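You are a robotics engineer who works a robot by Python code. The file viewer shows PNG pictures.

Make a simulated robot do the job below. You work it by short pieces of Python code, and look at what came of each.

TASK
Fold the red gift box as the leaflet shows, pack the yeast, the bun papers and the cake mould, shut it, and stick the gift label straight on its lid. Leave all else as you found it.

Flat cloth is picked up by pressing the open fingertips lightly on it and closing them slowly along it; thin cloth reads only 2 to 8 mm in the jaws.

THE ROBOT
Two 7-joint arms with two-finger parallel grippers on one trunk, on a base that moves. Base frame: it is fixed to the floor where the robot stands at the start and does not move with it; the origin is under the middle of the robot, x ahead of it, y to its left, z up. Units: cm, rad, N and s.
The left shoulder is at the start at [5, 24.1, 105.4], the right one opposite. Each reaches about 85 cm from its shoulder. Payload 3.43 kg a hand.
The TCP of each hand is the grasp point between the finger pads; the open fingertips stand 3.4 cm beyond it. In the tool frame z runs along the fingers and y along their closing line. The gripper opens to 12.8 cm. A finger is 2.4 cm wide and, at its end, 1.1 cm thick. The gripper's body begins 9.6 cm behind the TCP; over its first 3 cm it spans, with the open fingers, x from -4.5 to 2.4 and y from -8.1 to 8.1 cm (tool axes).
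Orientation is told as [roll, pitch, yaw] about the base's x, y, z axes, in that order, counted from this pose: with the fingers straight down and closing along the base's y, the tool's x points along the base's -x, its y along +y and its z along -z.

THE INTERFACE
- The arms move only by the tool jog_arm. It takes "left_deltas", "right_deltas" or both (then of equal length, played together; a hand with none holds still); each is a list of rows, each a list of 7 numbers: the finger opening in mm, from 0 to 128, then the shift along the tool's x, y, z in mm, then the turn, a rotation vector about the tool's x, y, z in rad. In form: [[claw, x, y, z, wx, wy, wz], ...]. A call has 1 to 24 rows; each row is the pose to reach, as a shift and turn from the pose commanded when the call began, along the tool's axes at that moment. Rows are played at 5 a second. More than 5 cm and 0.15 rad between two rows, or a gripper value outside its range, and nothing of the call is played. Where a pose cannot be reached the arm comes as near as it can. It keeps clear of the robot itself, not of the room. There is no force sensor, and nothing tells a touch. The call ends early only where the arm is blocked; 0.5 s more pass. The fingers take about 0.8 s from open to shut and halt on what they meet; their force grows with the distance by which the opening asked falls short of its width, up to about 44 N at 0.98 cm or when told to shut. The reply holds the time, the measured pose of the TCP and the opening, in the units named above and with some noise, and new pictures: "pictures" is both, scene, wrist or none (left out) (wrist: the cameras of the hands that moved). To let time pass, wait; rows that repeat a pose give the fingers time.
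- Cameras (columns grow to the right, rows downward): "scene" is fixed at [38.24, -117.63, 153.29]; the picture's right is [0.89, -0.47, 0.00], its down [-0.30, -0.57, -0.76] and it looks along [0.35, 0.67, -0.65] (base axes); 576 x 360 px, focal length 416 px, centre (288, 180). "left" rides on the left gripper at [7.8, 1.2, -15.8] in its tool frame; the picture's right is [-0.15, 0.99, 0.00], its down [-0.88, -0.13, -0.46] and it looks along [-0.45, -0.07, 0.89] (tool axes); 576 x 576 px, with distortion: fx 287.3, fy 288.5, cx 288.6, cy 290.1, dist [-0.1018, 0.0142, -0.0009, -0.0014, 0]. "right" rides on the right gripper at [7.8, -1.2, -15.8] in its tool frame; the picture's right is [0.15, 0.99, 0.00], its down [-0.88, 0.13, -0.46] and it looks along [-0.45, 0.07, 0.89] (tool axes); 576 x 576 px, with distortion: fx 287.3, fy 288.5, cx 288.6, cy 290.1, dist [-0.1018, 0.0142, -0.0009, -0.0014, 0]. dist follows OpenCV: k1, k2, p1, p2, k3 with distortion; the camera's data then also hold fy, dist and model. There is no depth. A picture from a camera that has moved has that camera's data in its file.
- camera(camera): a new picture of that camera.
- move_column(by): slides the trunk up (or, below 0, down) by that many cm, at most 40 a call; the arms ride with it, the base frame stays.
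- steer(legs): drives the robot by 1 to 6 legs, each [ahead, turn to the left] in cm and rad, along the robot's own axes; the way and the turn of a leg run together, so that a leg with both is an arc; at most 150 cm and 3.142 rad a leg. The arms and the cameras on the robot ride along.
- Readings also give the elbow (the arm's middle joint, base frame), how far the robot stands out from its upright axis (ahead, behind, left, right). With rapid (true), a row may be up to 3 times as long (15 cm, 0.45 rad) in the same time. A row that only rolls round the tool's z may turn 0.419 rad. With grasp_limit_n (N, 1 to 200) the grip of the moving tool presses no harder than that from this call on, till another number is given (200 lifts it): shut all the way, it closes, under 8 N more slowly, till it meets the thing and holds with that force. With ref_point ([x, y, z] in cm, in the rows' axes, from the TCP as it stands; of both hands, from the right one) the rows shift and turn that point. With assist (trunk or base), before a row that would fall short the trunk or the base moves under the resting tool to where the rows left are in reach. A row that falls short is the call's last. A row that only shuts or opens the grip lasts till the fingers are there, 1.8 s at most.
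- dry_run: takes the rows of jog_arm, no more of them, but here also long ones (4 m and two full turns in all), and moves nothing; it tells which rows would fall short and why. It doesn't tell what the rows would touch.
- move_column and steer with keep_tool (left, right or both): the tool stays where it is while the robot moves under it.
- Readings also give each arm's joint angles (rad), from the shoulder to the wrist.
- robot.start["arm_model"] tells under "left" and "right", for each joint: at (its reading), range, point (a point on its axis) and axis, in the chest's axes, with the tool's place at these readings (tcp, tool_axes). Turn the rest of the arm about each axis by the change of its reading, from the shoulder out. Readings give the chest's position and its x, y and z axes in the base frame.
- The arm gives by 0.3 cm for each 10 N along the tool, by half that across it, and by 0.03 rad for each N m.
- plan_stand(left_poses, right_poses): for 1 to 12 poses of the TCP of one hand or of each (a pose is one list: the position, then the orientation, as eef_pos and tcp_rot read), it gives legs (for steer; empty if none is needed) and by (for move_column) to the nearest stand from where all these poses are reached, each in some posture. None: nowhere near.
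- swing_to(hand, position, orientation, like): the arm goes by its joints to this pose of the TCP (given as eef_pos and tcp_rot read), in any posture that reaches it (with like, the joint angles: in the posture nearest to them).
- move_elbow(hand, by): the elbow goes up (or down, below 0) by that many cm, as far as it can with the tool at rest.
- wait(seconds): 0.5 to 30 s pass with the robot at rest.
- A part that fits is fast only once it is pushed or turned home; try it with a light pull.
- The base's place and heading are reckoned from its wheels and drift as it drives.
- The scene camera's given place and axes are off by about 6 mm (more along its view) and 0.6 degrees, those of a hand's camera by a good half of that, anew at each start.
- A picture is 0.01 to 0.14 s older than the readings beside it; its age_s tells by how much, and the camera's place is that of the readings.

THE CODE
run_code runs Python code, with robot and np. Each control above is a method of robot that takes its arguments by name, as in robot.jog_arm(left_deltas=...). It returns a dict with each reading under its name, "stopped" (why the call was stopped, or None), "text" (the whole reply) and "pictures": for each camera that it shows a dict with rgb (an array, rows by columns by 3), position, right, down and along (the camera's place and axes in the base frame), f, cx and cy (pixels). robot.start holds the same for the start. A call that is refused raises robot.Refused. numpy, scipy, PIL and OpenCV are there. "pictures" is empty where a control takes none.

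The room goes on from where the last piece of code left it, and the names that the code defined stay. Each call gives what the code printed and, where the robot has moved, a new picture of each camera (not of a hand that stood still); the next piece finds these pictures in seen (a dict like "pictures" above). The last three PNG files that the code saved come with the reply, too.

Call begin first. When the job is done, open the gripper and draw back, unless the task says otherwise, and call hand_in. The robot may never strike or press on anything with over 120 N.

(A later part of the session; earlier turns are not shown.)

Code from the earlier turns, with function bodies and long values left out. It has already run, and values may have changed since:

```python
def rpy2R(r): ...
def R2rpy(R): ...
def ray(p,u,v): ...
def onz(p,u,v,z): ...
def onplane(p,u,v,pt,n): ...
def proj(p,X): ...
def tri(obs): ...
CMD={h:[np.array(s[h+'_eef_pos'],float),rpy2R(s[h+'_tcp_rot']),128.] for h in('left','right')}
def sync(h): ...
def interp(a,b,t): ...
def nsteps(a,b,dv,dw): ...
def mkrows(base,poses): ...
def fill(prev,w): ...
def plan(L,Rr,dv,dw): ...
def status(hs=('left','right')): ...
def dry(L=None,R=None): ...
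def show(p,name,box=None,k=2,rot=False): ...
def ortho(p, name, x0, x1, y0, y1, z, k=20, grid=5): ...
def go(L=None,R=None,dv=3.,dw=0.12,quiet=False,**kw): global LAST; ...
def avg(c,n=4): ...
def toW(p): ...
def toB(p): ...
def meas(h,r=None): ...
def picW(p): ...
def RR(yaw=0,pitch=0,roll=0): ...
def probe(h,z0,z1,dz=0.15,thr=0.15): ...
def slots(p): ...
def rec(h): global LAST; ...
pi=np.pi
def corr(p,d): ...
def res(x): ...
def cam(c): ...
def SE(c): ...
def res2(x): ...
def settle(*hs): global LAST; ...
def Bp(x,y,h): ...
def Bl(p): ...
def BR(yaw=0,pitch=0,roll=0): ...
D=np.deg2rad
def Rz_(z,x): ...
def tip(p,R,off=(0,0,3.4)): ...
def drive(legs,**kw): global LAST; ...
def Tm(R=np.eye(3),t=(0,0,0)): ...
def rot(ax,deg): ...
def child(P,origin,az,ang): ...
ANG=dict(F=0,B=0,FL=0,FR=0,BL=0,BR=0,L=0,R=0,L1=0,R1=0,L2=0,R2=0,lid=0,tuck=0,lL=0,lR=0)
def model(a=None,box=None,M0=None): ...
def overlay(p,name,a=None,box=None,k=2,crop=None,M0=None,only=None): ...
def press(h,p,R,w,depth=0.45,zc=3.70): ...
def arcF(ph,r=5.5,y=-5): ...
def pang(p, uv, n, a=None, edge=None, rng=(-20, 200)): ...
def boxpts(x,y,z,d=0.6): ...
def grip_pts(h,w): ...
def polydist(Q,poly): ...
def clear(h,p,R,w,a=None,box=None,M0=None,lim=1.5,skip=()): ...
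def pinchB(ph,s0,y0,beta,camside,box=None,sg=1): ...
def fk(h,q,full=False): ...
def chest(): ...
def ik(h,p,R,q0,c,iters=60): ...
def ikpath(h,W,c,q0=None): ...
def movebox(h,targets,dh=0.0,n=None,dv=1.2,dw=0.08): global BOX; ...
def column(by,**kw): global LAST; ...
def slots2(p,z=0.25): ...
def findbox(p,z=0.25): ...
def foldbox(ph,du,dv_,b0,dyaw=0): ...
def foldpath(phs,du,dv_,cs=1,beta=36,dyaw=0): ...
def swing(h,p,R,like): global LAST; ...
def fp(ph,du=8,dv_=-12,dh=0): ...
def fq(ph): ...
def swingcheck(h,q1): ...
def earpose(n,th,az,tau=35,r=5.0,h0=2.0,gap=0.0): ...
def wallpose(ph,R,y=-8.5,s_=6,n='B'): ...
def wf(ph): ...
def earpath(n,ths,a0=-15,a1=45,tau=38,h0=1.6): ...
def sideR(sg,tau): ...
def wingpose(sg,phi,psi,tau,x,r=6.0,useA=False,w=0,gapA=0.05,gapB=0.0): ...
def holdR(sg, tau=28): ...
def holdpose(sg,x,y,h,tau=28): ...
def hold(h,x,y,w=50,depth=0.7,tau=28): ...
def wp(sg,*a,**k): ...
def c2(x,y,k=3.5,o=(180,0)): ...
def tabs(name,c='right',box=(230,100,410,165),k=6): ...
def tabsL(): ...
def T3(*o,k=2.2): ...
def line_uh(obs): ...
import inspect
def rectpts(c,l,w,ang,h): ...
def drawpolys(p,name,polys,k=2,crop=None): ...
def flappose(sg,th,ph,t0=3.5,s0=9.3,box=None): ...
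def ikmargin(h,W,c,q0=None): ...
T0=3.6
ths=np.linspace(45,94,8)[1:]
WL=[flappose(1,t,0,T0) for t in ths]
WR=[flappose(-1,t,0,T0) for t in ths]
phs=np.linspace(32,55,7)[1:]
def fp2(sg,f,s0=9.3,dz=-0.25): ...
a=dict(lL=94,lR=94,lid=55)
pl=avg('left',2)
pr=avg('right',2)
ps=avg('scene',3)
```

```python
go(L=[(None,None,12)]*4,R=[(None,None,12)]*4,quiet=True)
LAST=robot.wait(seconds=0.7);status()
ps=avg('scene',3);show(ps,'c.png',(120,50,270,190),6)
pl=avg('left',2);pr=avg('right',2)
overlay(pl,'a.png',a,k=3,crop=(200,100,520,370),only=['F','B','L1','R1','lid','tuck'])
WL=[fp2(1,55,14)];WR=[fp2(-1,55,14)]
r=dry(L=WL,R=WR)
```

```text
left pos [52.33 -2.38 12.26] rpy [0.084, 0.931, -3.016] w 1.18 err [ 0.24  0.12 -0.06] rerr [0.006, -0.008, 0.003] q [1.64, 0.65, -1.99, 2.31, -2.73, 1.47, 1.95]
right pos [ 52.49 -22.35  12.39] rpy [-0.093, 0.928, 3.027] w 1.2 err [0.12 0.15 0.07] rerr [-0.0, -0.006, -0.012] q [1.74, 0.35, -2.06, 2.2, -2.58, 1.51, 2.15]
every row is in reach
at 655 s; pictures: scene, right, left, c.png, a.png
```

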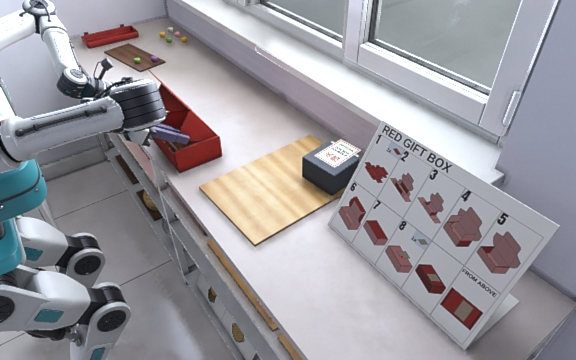

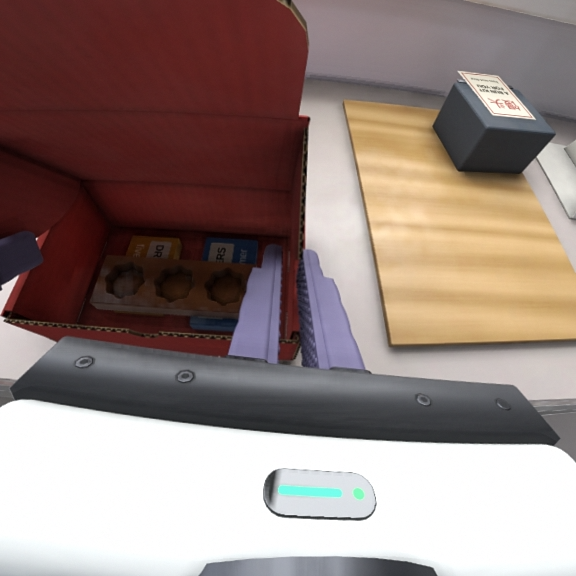

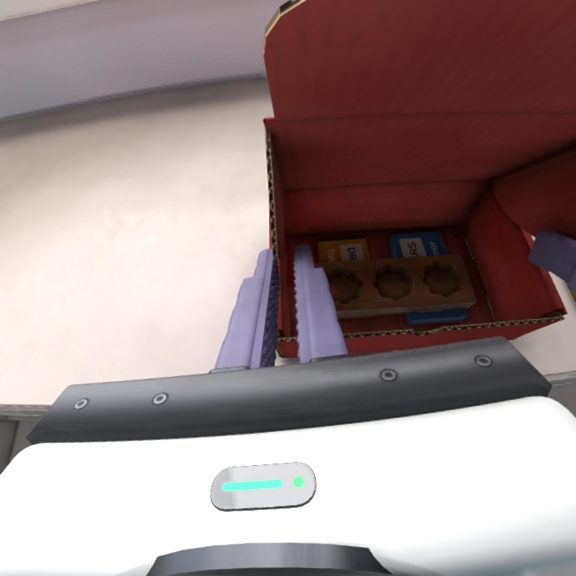

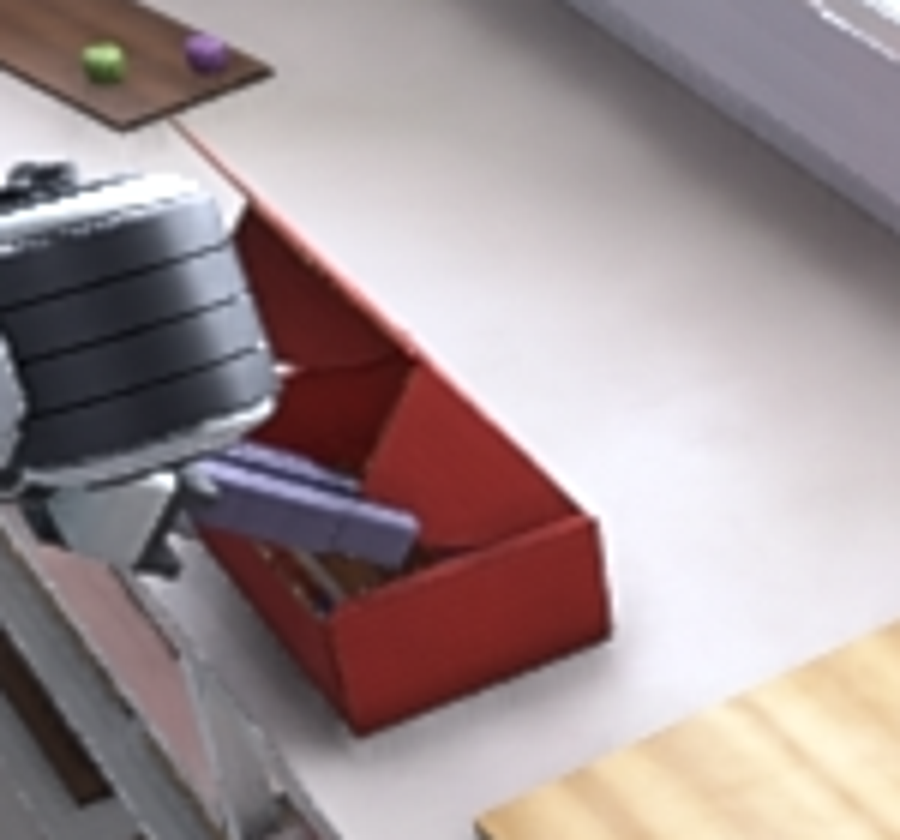

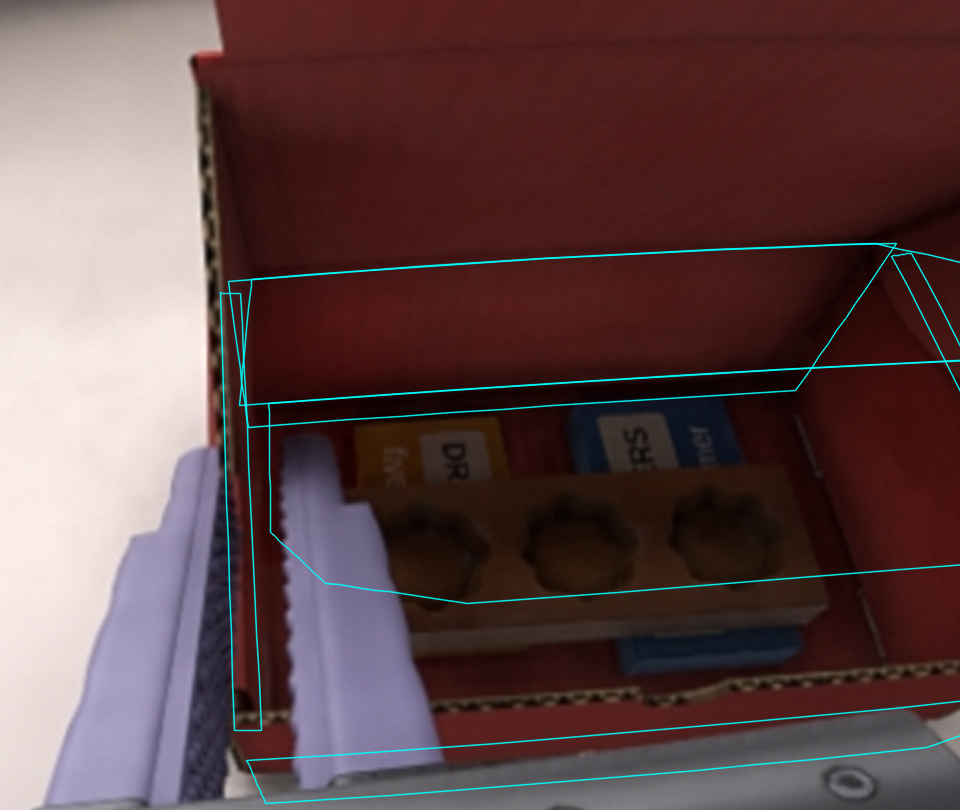

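```python
BOX=[57.7,-12.35,0.014];ANG.update(B=90,F=89,lid=30,lL=89,lR=89)
only=['bot','F','B','L','R','L1','R1','lid','tuck','lL','lR']
overlay(pl,'a.png',k=2.6,crop=(220,0,576,380),only=only)
overlay(pr,'b.png',k=2.6,crop=(0,0,356,380),only=only)
overlay(ps,'c.png',k=7,crop=(130,55,240,180),only=only)
```

```text
at 655 s; pictures: a.png, b.png, c.png
```

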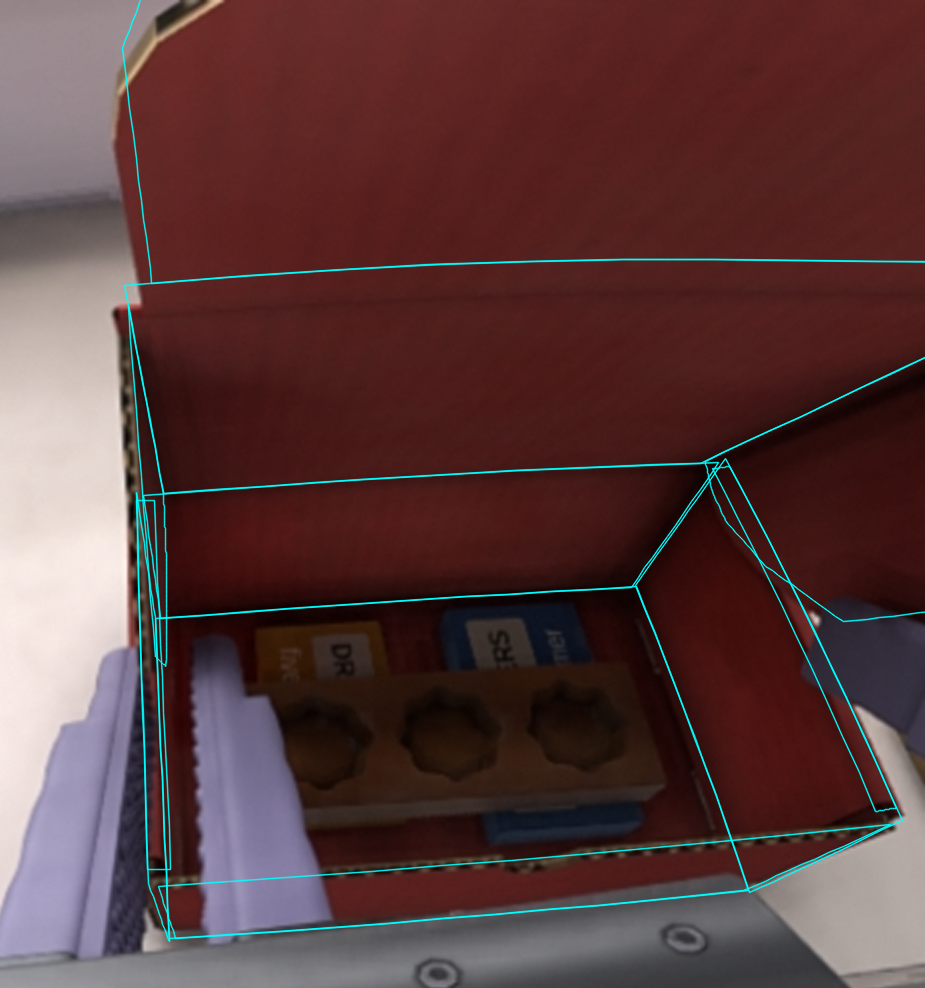

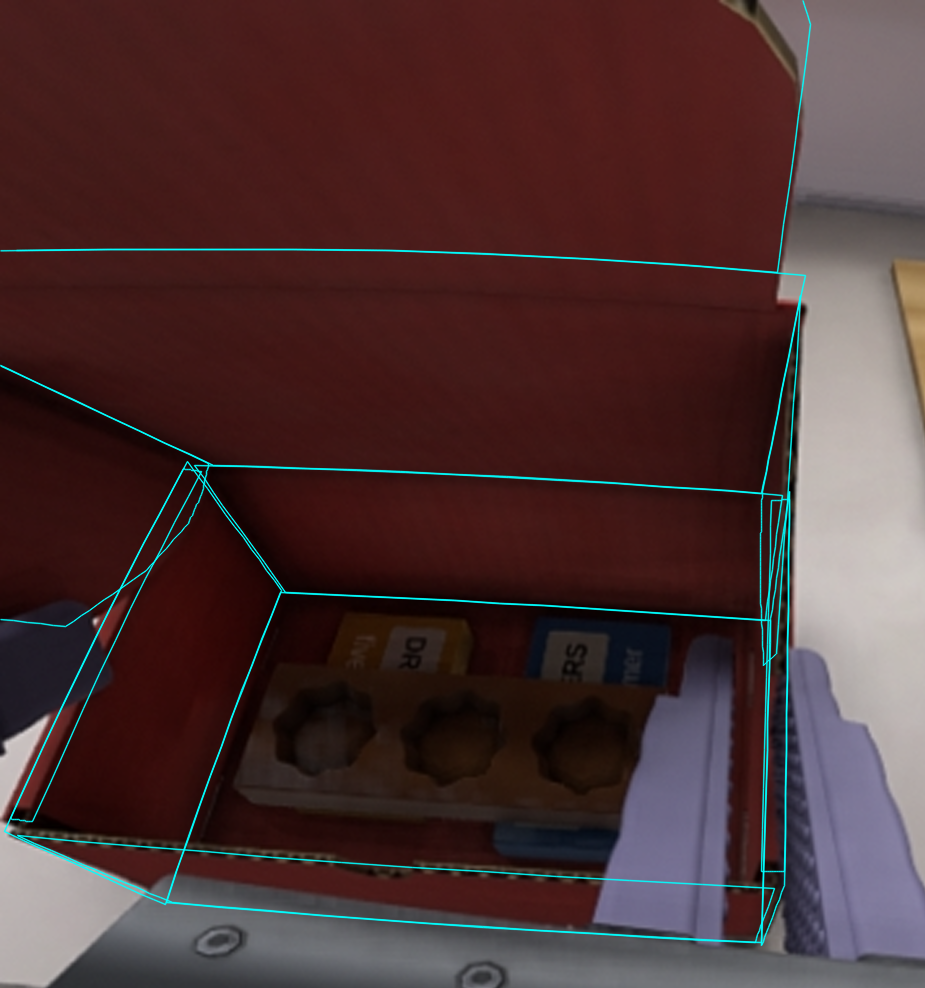

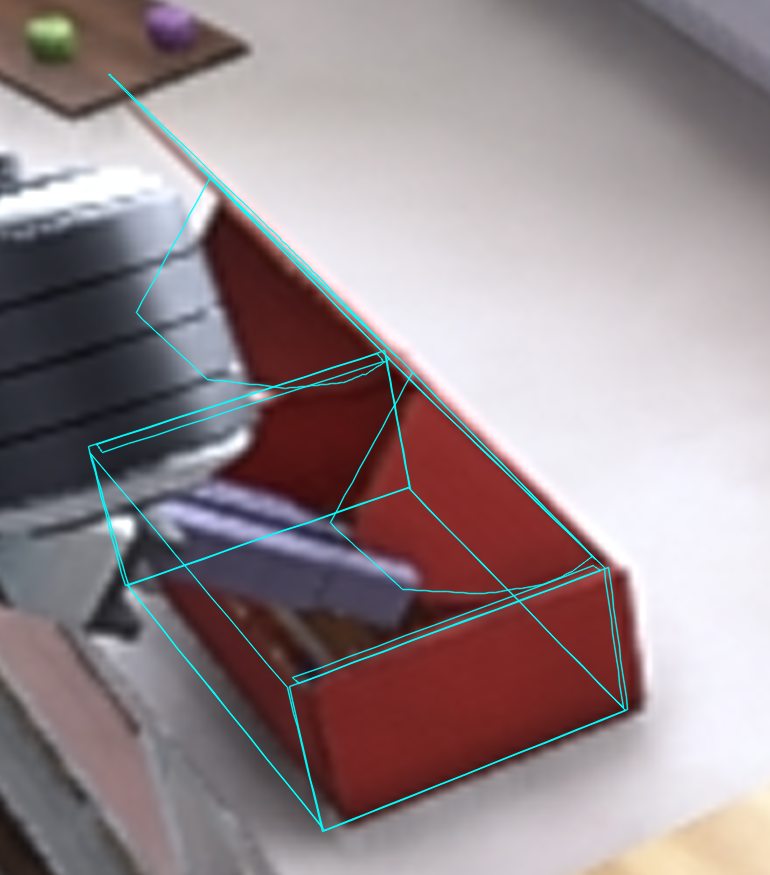

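```python
ANG.update(lid=32.5)
def tuckpose(t,ph,a=4.8,yt=-7.3,beta=0,cs=-1):
    T=model({'lid':ph,'tuck':t})[0]['tuck'];et=T[:3,0];ey=Bp(0,1,0)-Bp(0,0,0)
    b=D(beta);z=np.cos(b)*ey-np.sin(b)*et;x=cs*(np.cos(b)*et+np.sin(b)*ey)
    R=Rz_(z,x)
    return tip(T[:3,3]+a*et+yt*ey,R),R
pth=[(0,32.5,-12),(0,32.5,-7.3),(0,55,-7.3),(0,72,-7.3),(0,50,-7.3),(50,50,-7.3),(95,50,-7.3),(58,50,-7.3),(58,50,-12)]
p0,R0=CMD['right'][:2]
for cs in(-1,1):
    W0=[(p0-R0[:,2]*4.5,R0),(p0-R0[:,2]*4.5+[2,-8,5],R0)]
    W1=[tuckpose(t,f,yt=y,cs=cs) for t,f,y in pth]
    Wi=[interp([W0[-1][0],W0[-1][1],0],[W1[0][0],W1[0][1],0],s) for s in(.25,.5,.75)]
    print(cs);ikpath('right',W0+Wi+W1,chest())
    for (t,f,y),w in zip(pth,W1): print(t,f,Bl(w[0]).round(1),clear('right',w[0],w[1],3,dict(lid=f,tuck=t),lim=2,skip=('tuck',)))
```

```text
-1
   err 0.0 [ 1.79  0.34 -2.    2.32 -2.5   1.6   2.17] elbow [ 38. -49.  41.] wrist [ 30. -23.  29.]
   err 0.0 [ 1.77  0.76 -1.82  2.44 -2.48  1.52  1.83] elbow [ 33. -60.  40.] wrist [ 32. -31.  34.]
   err 0.0 [ 1.62  0.98 -1.47  2.23 -1.94  1.16  1.6 ] elbow [ 28. -65.  36.] wrist [ 39. -37.  39.]
   err 0.0 [ 1.45  1.04 -1.31  1.94 -1.33  0.99  1.3 ] elbow [ 26. -66.  34.] wrist [ 47. -45.  39.]
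   err 0.0 [ 1.22  0.99 -1.17  1.64 -0.78  1.03  1.07] elbow [ 27. -65.  30.] wrist [ 52. -50.  33.]
   err 0.0 [ 1.01  0.87 -1.07  1.42 -0.35  1.12  1.  ] elbow [ 28. -63.  25.] wrist [ 55. -51.  24.]
   err 0.0 [ 1.01  0.8  -1.08  1.47 -0.4   1.01  1.03] elbow [ 29. -61.  24.] wrist [ 55. -47.  24.]
   err 0.0 [ 0.77  0.87 -0.98  1.64 -0.46  0.95  0.57] elbow [ 25. -63.  21.] wrist [ 50. -47.  19.]
   err 0.0 [ 0.6   0.85 -0.92  1.64 -0.51  0.97  0.18] elbow [ 22. -63.  18.] wrist [ 47. -47.  14.]
   err 0.0 [ 0.82  0.86 -1.    1.62 -0.45  0.96  0.68] elbow [ 26. -63.  21.] wrist [ 51. -47.  20.]
   err 0.0 [ 0.63  0.79 -0.83  1.59 -0.6   1.02 -0.19] elbow [ 24. -61.  18.] wrist [ 50. -47.  16.]
   err 0.0 [ 0.59  0.67 -0.75  1.43 -0.7   1.13 -0.99] elbow [ 24. -59.  15.] wrist [ 52. -47.  13.]
   err 0.0 [ 0.66  0.79 -0.88  1.57 -0.56  1.01 -0.37] elbow [ 24. -62.  18.] wrist [ 50. -47.  15.]
   err 0.0 [ 0.65  0.88 -0.86  1.52 -0.48  1.12 -0.42] elbow [ 23. -63.  19.] wrist [ 50. -51.  15.]
0 32.5 [ -2.9 -15.4  23.7] {}
0 32.5 [ -2.9 -10.7  23.7] {}
0 55 [ -8.2 -10.7  18.6] {}
0 72 [-10.7 -10.7  13.6] {}
0 50 [ -7.2 -10.7  19.9] {}
50 50 [ -8.3 -10.7  16. ] {}
95 50 [ -6.3 -10.7  12.9] {'f+:lR': 0.0, 'f-:lR': 1.7}
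58 50 [ -8.1 -10.7  15.4] {}
58 50 [ -8.1 -15.4  15.4] {}
1
   err 0.0 [ 1.79  0.34 -2.    2.32 -2.5   1.6   2.17] elbow [ 38. -49.  41.] wrist [ 30. -23.  29.]
   err 0.0 [ 1.77  0.76 -1.82  2.44 -2.48  1.52  1.83] elbow [ 33. -60.  40.] wrist [ 32. -31.  34.]
   err 0.0 [ 0.97  1.08 -1.16  2.49 -2.85  1.06  1.16] elbow [ 23. -67.  27.] wrist [ 32. -38.  30.]
   err 0.0 [ 0.31  1.02 -0.46  2.28 -2.21  0.46  0.05] elbow [ 16. -66.  20.] wrist [ 36. -45.  26.]
   err 0.0 [ 0.42  0.89 -0.43  1.9  -0.99  0.7  -1.42] elbow [ 19. -64.  17.] wrist [ 45. -50.  24.]
   err 0.0 [ 0.71  0.66 -0.5   1.42 -0.81  1.3  -1.87] elbow [ 27. -59.  17.] wrist [ 55. -51.  24.]
   err 0.0 [ 0.73  0.59 -0.56  1.47 -0.86  1.19 -1.84] elbow [ 28. -57.  17.] wrist [ 55. -47.  24.]
   err 0.0 [ 0.43  0.54 -0.35  1.64 -1.02  1.25 -2.22] elbow [ 22. -56.  11.] wrist [ 50. -47.  19.]
   err 0.0 [ 0.26  0.4  -0.2   1.64 -1.17  1.38 -2.57] elbow [ 18. -52.   8.] wrist [ 47. -47.  14.]
   err 0.0 [ 0.47  0.5  -0.33  1.62 -1.05  1.28 -2.09] elbow [ 23. -55.  12.] wrist [ 51. -47.  20.]
   err 0.0 [ 0.35  0.29 -0.1   1.59 -1.28  1.49 -2.98] elbow [ 21. -49.   8.] wrist [ 50. -47.  16.]
   err 25.3 [ 0.39  0.06  0.13  1.43 -1.53  1.72 -3.  ] elbow [ 23. -42.   7.] wrist [ 52. -47.  13.]
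   err 3.2 [ 0.34  0.16  0.04  1.57 -1.41  1.62 -3.  ] elbow [ 21. -45.   7.] wrist [ 50. -47.  15.]
   err 3.4 [ 0.36  0.19  0.15  1.52 -1.39  1.74 -3.  ] elbow [ 22. -46.   7.] wrist [ 50. -51.  15.]
0 32.5 [ -2.9 -15.4  23.7] {}
0 32.5 [ -2.9 -10.7  23.7] {}
0 55 [ -8.2 -10.7  18.6] {}
0 72 [-10.7 -10.7  13.6] {}
0 50 [ -7.2 -10.7  19.9] {}
50 50 [ -8.3 -10.7  16. ] {}
95 50 [ -6.3 -10.7  12.9] {'f+:lR': 1.7, 'f-:lR': 0.0}
58 50 [ -8.1 -10.7  15.4] {}
58 50 [ -8.1 -15.4  15.4] {}
at 655 s; pictures: none, as the robot has not moved
```

```python
AT=4.7;YT=-7.7
W0=[(p0-R0[:,2]*4.5,R0,12),(p0-R0[:,2]*4.5+[2,-8,5],R0,24)]
W1=[tuckpose(0,32.5,AT,-12.5)]
for w in plan(None,W0+W1,2,.12)['right']:
    c=clear('right',w[0],w[1],w[2],lim=1.5)
    if c: print(Bl(w[0]).round(1),c)
for t in (85,90,92,95): w=tuckpose(t,50,AT,YT);print(t,clear('right',w[0],w[1],3,dict(lid=50,tuck=t),lim=2,skip=('tuck',)))
r=dry(R=W0+W1)
go(R=W0[:1],dv=1)
ps=avg('scene',3);show(ps,'c.png',(120,50,270,190),6)
```

```text
[ -6.7 -10.1  13.2] {'f+:lR': 0.2, 'f-:lR': 0.7}
[ -7.9 -10.1  14.1] {'f+:lR': 0.5, 'f-:lR': 0.8}
[ -9.1 -10.1  15. ] {'f+:lR': 1.4}
85 {'f+:lR': 0.5}
90 {'f+:lR': 0.2, 'f-:lR': 2.0}
92 {'f+:lR': 0.2, 'f-:lR': 1.8}
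95 {'f+:lR': 0.2, 'f-:lR': 1.7}
every row is in reach
right pos [ 48.95 -22.59  14.95] rpy [-0.095, 0.927, 3.028] w 1.2 err [ 0.17 -0.04 -0.08] rerr [-1.382, -0.053, 2.755] q [1.78, 0.36, -1.99, 2.33, -2.51, 1.63, 2.18]
at 656 s; pictures: scene, right, c.png
```

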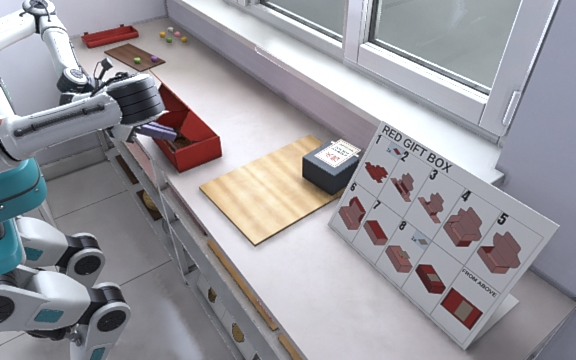

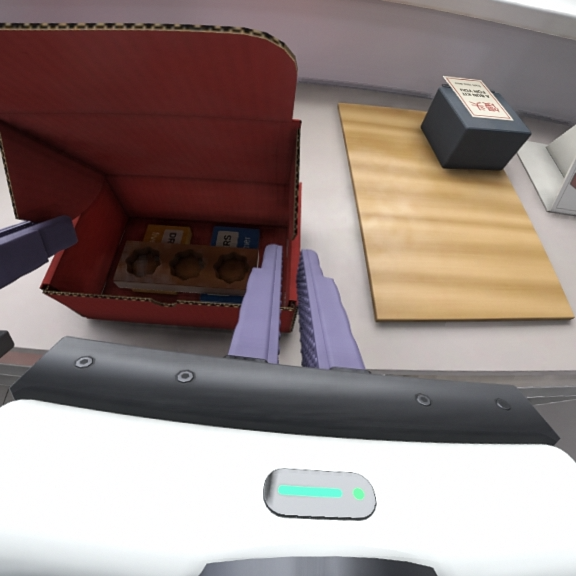

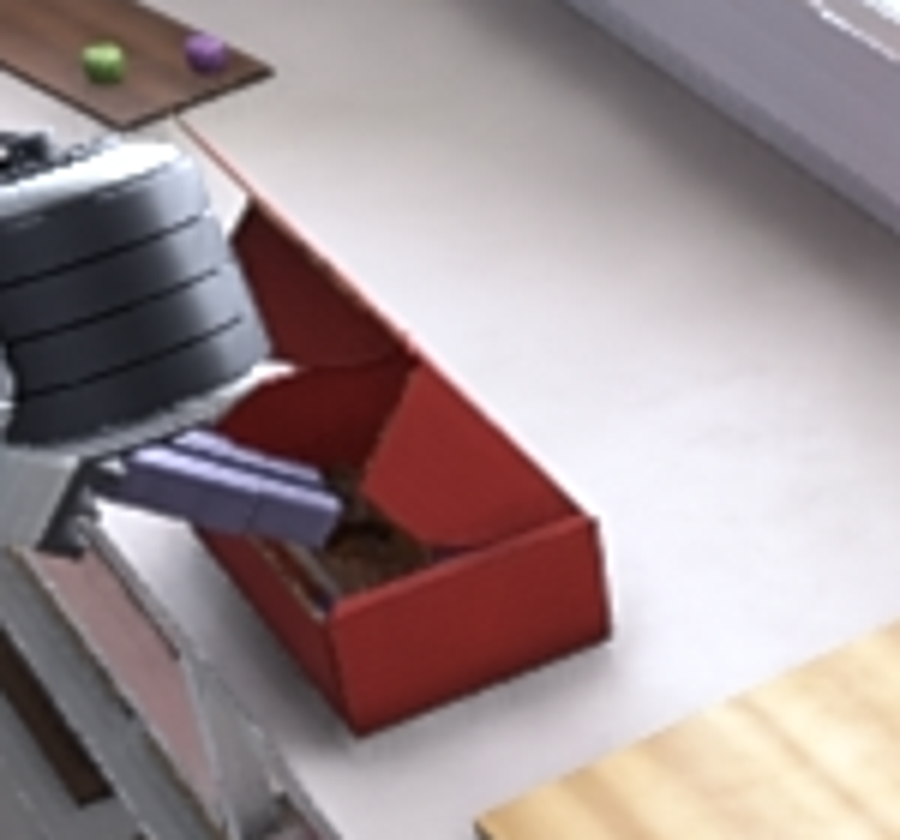

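```python
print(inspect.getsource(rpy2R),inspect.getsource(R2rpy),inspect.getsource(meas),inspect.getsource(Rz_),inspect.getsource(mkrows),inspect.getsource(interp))
R0=np.diag([-1.,1.,-1.])
status()
import types
names=set()
for k,f in list(globals().items()):
    if isinstance(f,types.FunctionType):
        def gl(c):
            import dis
            s={i.argval for i in dis.get_instructions(c) if i.opname=='LOAD_GLOBAL'}
            for x in c.co_consts:
                if isinstance(x,types.CodeType): s|=gl(x)
            return s
        names|={n for n in gl(f.__code__) if n in globals() and not isinstance(globals()[n],(types.FunctionType,types.ModuleType))}
print(sorted(names))
```

```text
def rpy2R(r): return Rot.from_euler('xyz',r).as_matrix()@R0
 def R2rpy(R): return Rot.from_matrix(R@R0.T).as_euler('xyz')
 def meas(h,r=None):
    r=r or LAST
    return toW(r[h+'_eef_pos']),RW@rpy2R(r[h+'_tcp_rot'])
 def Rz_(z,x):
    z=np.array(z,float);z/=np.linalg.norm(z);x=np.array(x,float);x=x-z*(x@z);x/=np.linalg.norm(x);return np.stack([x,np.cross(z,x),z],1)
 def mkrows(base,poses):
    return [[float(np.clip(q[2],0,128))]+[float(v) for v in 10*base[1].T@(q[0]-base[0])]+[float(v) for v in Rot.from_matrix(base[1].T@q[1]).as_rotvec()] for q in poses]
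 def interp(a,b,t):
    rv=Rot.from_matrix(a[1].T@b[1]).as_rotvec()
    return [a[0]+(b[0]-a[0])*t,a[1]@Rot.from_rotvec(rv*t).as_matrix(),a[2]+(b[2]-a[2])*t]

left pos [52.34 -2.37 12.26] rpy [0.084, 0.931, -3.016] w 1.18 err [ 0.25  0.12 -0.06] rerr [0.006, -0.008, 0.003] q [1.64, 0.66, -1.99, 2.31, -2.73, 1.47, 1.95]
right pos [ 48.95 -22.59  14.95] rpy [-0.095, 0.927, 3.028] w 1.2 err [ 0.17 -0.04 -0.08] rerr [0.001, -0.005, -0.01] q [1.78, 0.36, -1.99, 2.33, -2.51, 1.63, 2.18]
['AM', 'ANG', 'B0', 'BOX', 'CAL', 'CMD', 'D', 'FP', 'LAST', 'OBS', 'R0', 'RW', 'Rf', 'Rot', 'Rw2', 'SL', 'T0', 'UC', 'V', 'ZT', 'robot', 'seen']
at 656 s; pictures: none, as the robot has not moved
```

```python
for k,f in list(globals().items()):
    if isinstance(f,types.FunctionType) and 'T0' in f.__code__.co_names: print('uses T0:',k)
W1=[tuckpose(0,32.5,AT,-12.5)]
r=dry(R=W0[1:]+W1)
assert 'every row' in r['text']
go(R=W0[1:]+W1,dv=2.5);settle('right')
pr=avg('right',2);overlay(pr,'a.png',k=2.6,crop=(100,0,476,380),only=only)
```

```text
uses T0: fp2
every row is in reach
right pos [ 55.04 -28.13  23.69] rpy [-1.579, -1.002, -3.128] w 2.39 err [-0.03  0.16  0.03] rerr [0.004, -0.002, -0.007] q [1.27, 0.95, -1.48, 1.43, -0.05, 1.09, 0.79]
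at 662 s; pictures: scene, right, a.png
```

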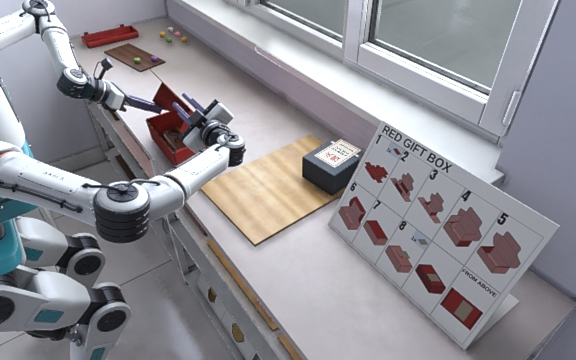

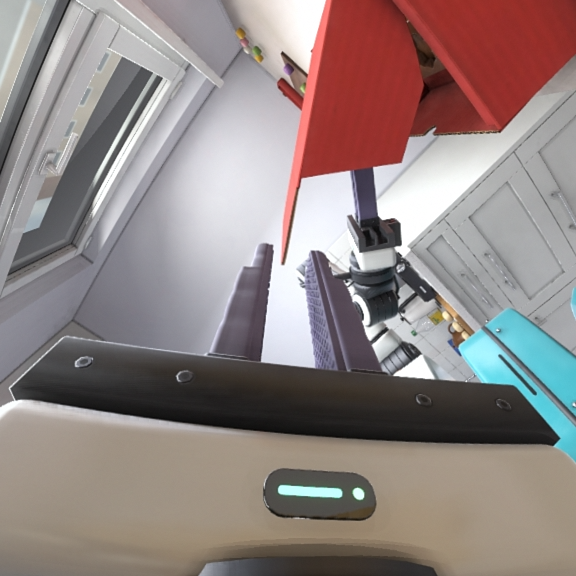

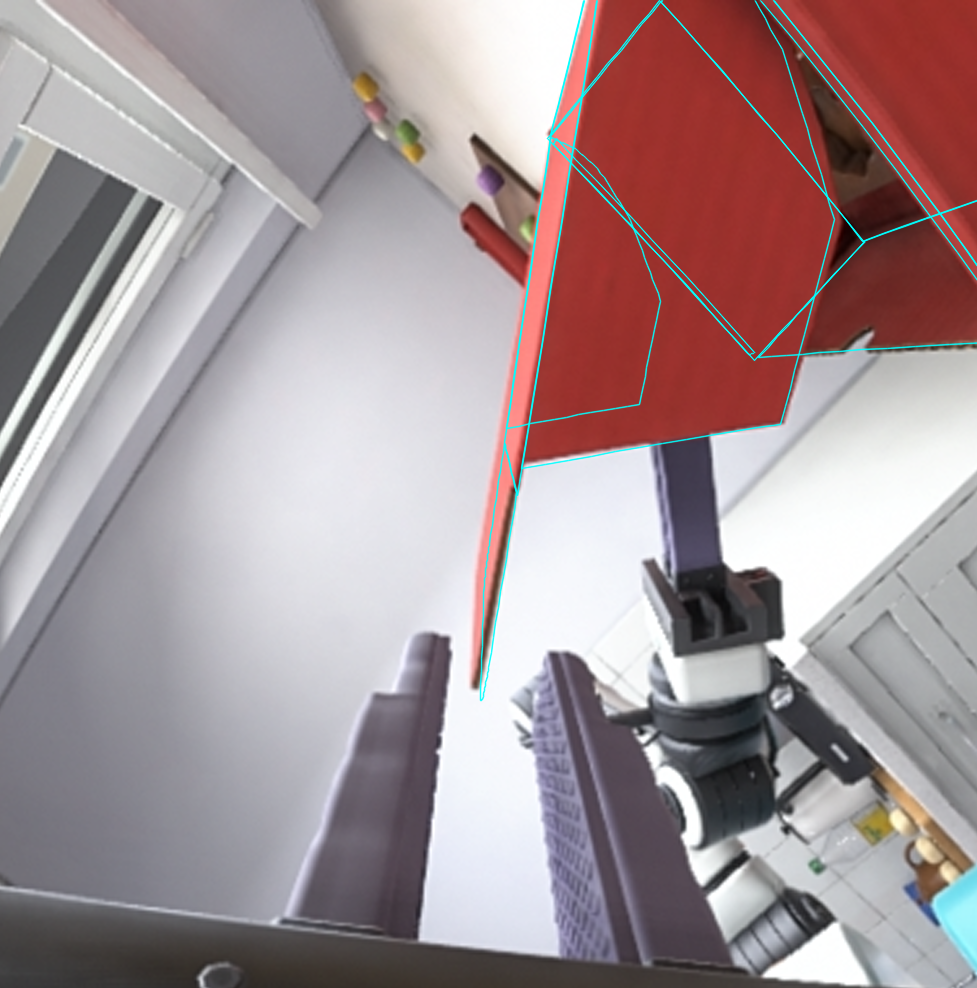

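```python
go(R=[tuckpose(0,32.3,AT,YT-1)],dv=1.2,quiet=True);settle('right')
go(R=[tuckpose(0,32.3,AT,YT)],dv=0.6,quiet=True)
go(R=[(None,None,0)],grasp_limit_n=25)
go(R=[tuckpose(0,f,AT,YT) for f in np.linspace(32.3,50,6)[1:]])
pL,RL=CMD['left'][:2]
pl=avg('left',2);overlay(pl,'a.png',dict(lid=50),k=2.6,crop=(220,0,576,380),only=only)
pr=avg('right',2);overlay(pr,'b.png',dict(lid=50),k=2.6,crop=(150,0,526,300),only=only)
```

```text
right pos [ 55.21 -23.37  23.7 ] rpy [-1.575, -1.01, -3.126] w 0.15 err [0.15 0.12 0.01] rerr [0.002, 0.003, -0.002] q [1.27, 0.88, -1.48, 1.48, -0.06, 0.97, 0.81]
right pos [ 50.81 -23.41  20.04] rpy [-1.574, -0.696, -3.13] w 0.15 err [0.1  0.14 0.16] rerr [0.002, -0.002, -0.004] q [1.1, 0.96, -1.4, 1.63, -0.11, 0.9, 0.44]
at 668 s; pictures: scene, right, a.png, b.png
```

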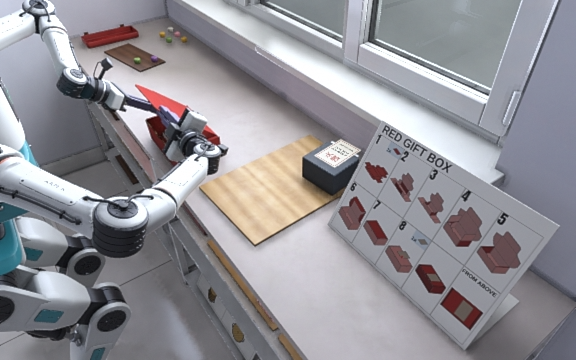

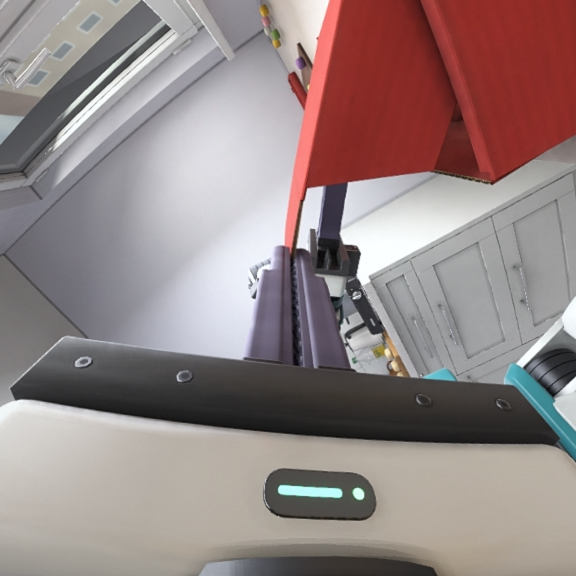

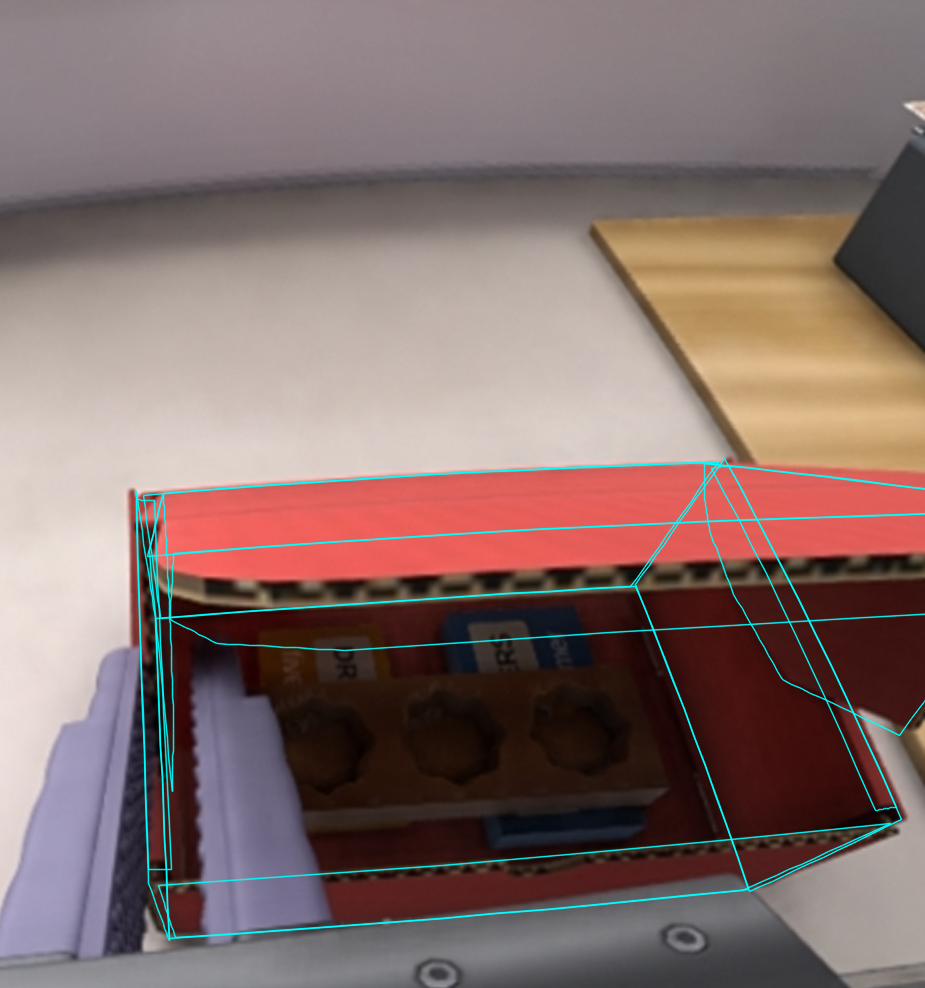

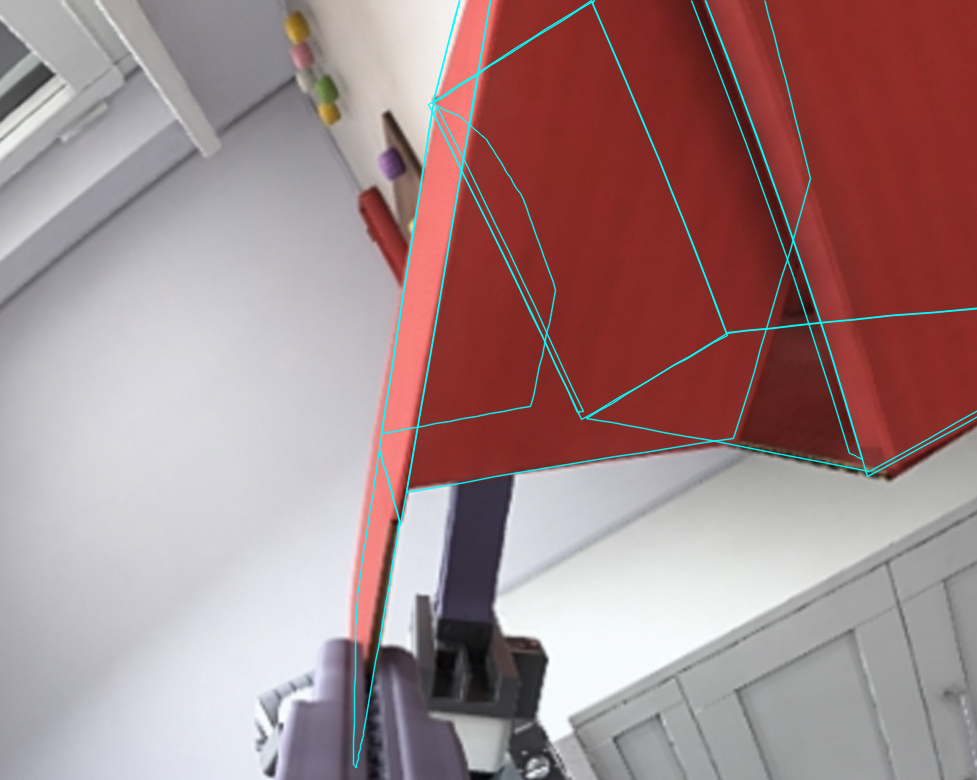

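```python
ANG.update(lid=50)
Rl=Rz_([0.25,-0.75,-0.6],[0,0,1])
WL=[(pL-RL[:,2]*4.5,RL,12),(pL-RL[:,2]*4.5+[1,8,2],RL,30),(Bp(-4,22,14),Rl,100)]
for w in plan(WL,None,2,.12)['left']:
    c=clear('left',w[0],w[1],w[2],lim=1.5)
    if c: print(Bl(w[0]).round(1),c)
r=dry(L=WL)
if 'every row' in r['text']:
    go(L=WL[:1],dv=1,quiet=True);go(L=WL[1:],dv=2.5);settle('left')
    pl=avg('left',2);overlay(pl,'a.png',k=2.6,crop=(100,60,476,380),only=only)
```

```text
[-6.7  9.9 13.2] {'f+:lL': 0.7, 'f-:lL': 0.0}
[-7.9  9.9 14.1] {'f+:lL': 0.8, 'f-:lL': 0.2}
[-8.8 11.5 15.4] {'f+:lL': 1.5}
every row is in reach
left pos [53.43  9.52 14.21] rpy [-0.008, 0.918, 1.885] w 10.03 err [ 0.04 -0.07  0.21] rerr [0.005, -0.003, -0.001] q [1.71, 1.24, -1.95, 1.66, -0.63, 0.85, -1.32]
at 674 s; pictures: scene, left, a.png
```

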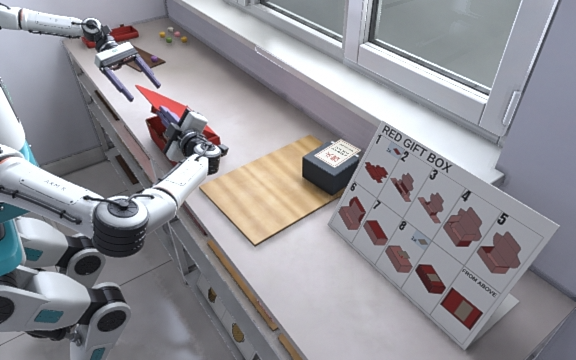

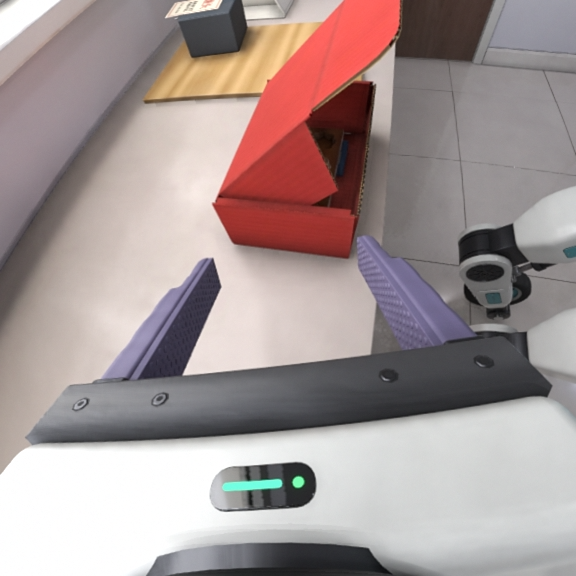

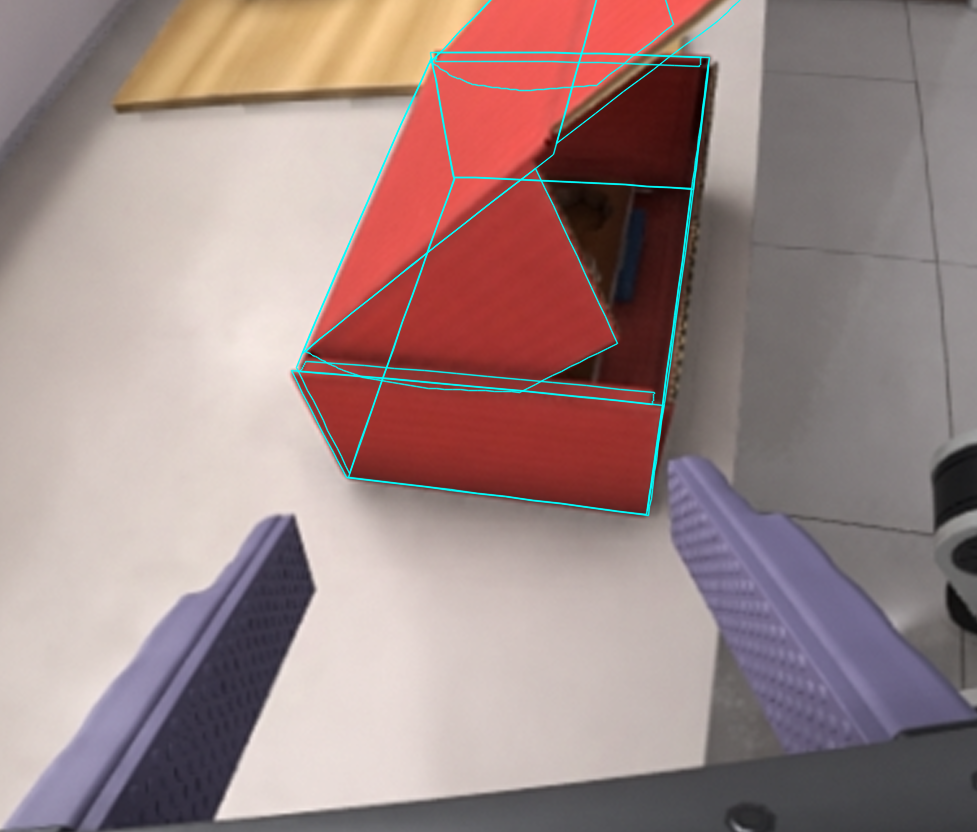

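```python
ANG.update(F=87.5)
key=np.array([(0,50),(8,62),(22,72),(45,70),(70,62),(90,54)])
seq=[key[i]+(key[i+1]-key[i])*s for i in range(len(key)-1) for s in(.25,.5,.75,1)]
for t,f in key:
    w=tuckpose(t,f,AT,YT);P=model(dict(lid=f,tuck=t))[1]['tuck']
    print(t,f,Bl(P[3]).round(1),clear('right',w[0],w[1],3,dict(lid=f,tuck=t),lim=2,skip=('tuck',)))
WR=[tuckpose(t,f,AT,YT) for t,f in seq]
r=dry(R=WR)
assert 'every row' in r['text']
go(R=WR[:12],dw=0.14)
a=dict(lid=70,tuck=45)
pl=avg('left',2);overlay(pl,'a.png',a,k=2.6,crop=(130,20,476,300),only=only)
```

```text
0 50 [-9.  -7.9 21.4] {}
8 62 [-11.9  -7.9  16.8] {}
22 72 [-13.2  -7.9  11.7] {}
45 70 [-12.4  -7.9   9.6] {'f+:F': 1.9, 'f+:R': 1.9}
70 62 [-10.5  -7.9   9.7] {'f+:F': 1.5, 'f+:FR': 1.8, 'f+:lR': 1.5, 'f+:R': 1.6, 'f+:R1': 1.7, 'f+:R2': 1.9}
90 54 [-8.3 -7.9 10.3] {'f+:lR': 0.2, 'f-:lR': 2.0}
every row is in reach
right pos [ 47.77 -23.4   10.64] rpy [-1.573, 0.426, -3.124] w 0.15 err [0.17 0.19 0.  ] rerr [0.002, 0.01, 0.005] q [0.74, 0.88, -1.18, 1.55, -0.3, 0.96, -0.78]
at 677 s; pictures: scene, right, a.png
```

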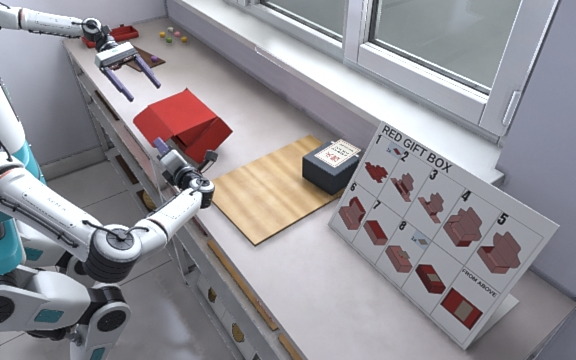

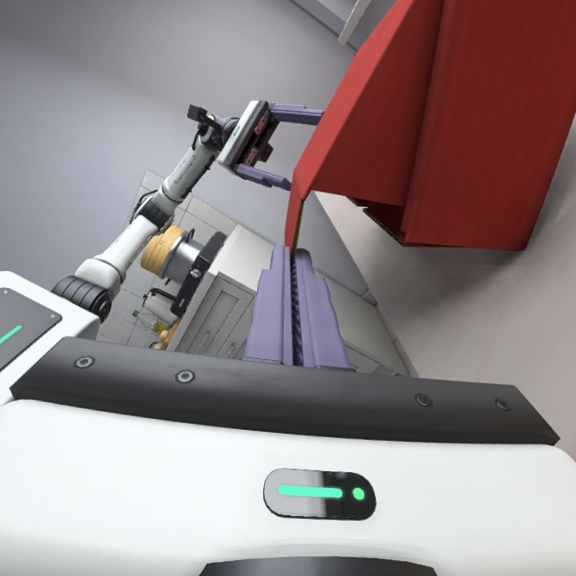

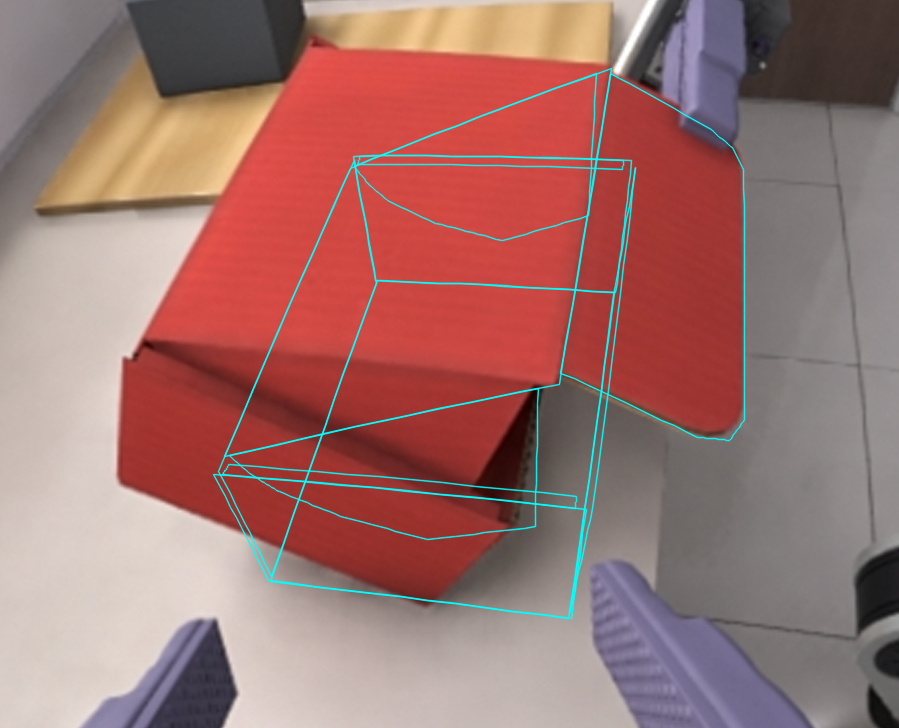

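```python
back=[seq[i] for i in range(10,2,-1)]+[(6,58),(6,54)]
go(R=[tuckpose(t,f,AT,YT) for t,f in back],dw=0.06,dv=0.8)
LAST=robot.wait(seconds=0.5)
a=dict(lid=54,tuck=6)
pl=avg('left',2);overlay(pl,'a.png',a,k=2.6,crop=(130,20,476,300),only=only)
```

```text
right pos [ 49.82 -23.4   18.39] rpy [-1.574, -0.524, -3.126] w 0.15 err [ 0.19  0.16 -0.05] rerr [0.003, 0.0, -0.0] q [1.02, 0.96, -1.36, 1.64, -0.15, 0.91, 0.25]
at 682 s; pictures: scene, right, a.png
```

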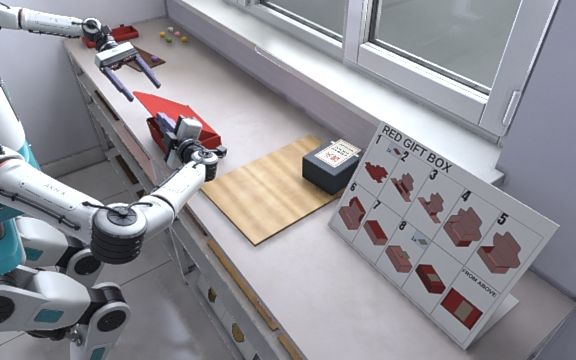

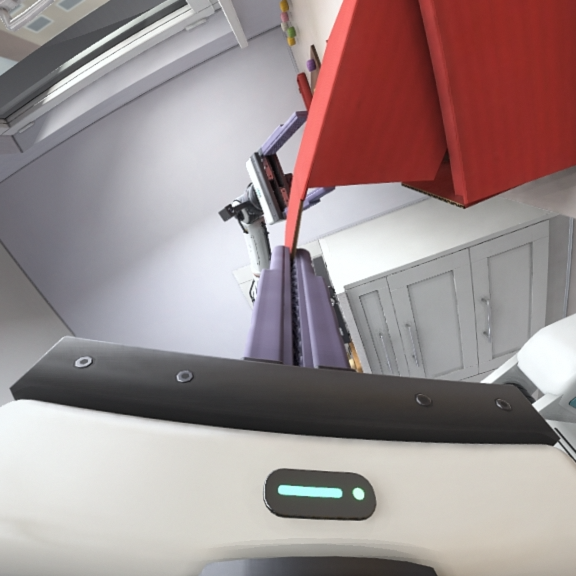

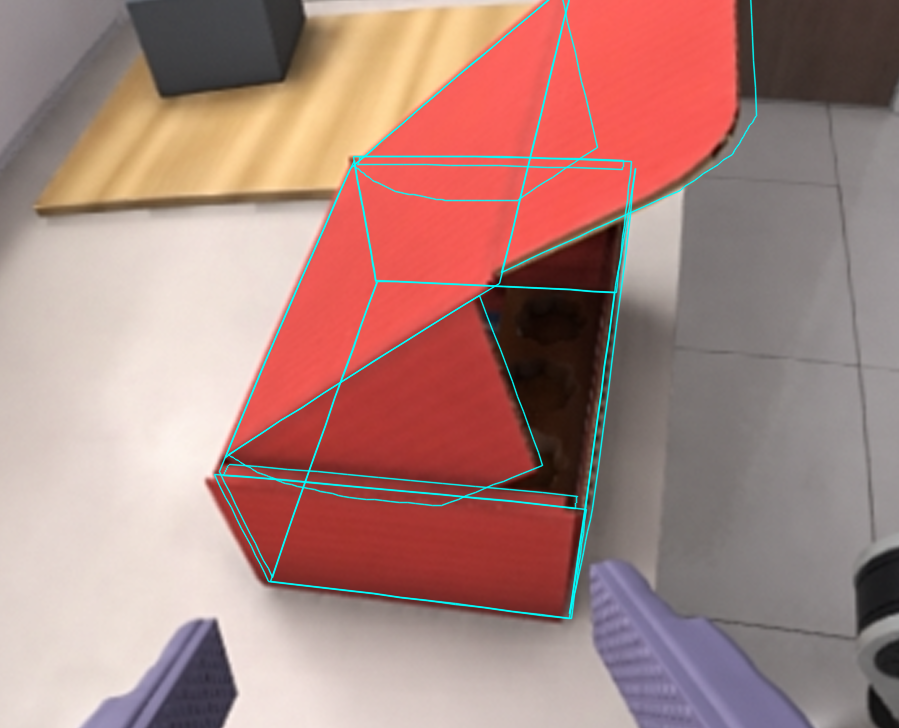

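```python
BOX=[57.8,-12.3,0.012]
go(R=[tuckpose(4,f,AT,YT) for f in np.linspace(54,35,6)[1:]],dv=1.5)
ANG.update(lid=35,tuck=4,F=89)
WL=[([50,8,26],RR(pi/2,0.3),30),([48.5,-5,27],RR(pi/2,0),30)]
for w in plan(WL,None,2,.12)['left']:
    c=clear('left',w[0],w[1],w[2],lim=2.5)
    if c: print(Bl(w[0]).round(1),c)
r=dry(L=WL)
```

```text
right pos [ 54.18 -23.28  22.95] rpy [-1.565, -0.897, -3.135] w 0.15 err [ 0.04  0.17 -0.05] rerr [-0.004, 0.007, -0.001] q [1.23, 0.89, -1.46, 1.51, -0.09, 0.95, 0.69]
[-8.5 13.  26.6] {'f-:tuck': 2.3}
[-8.7 11.1 26.7] {'f-:tuck': 1.2}
[-9.   9.3 26.9] {'f-:tuck': 1.0}
[-9.2  7.4 27. ] {'f-:tuck': 1.2}
every row is in reach
at 683 s; pictures: scene, right
```

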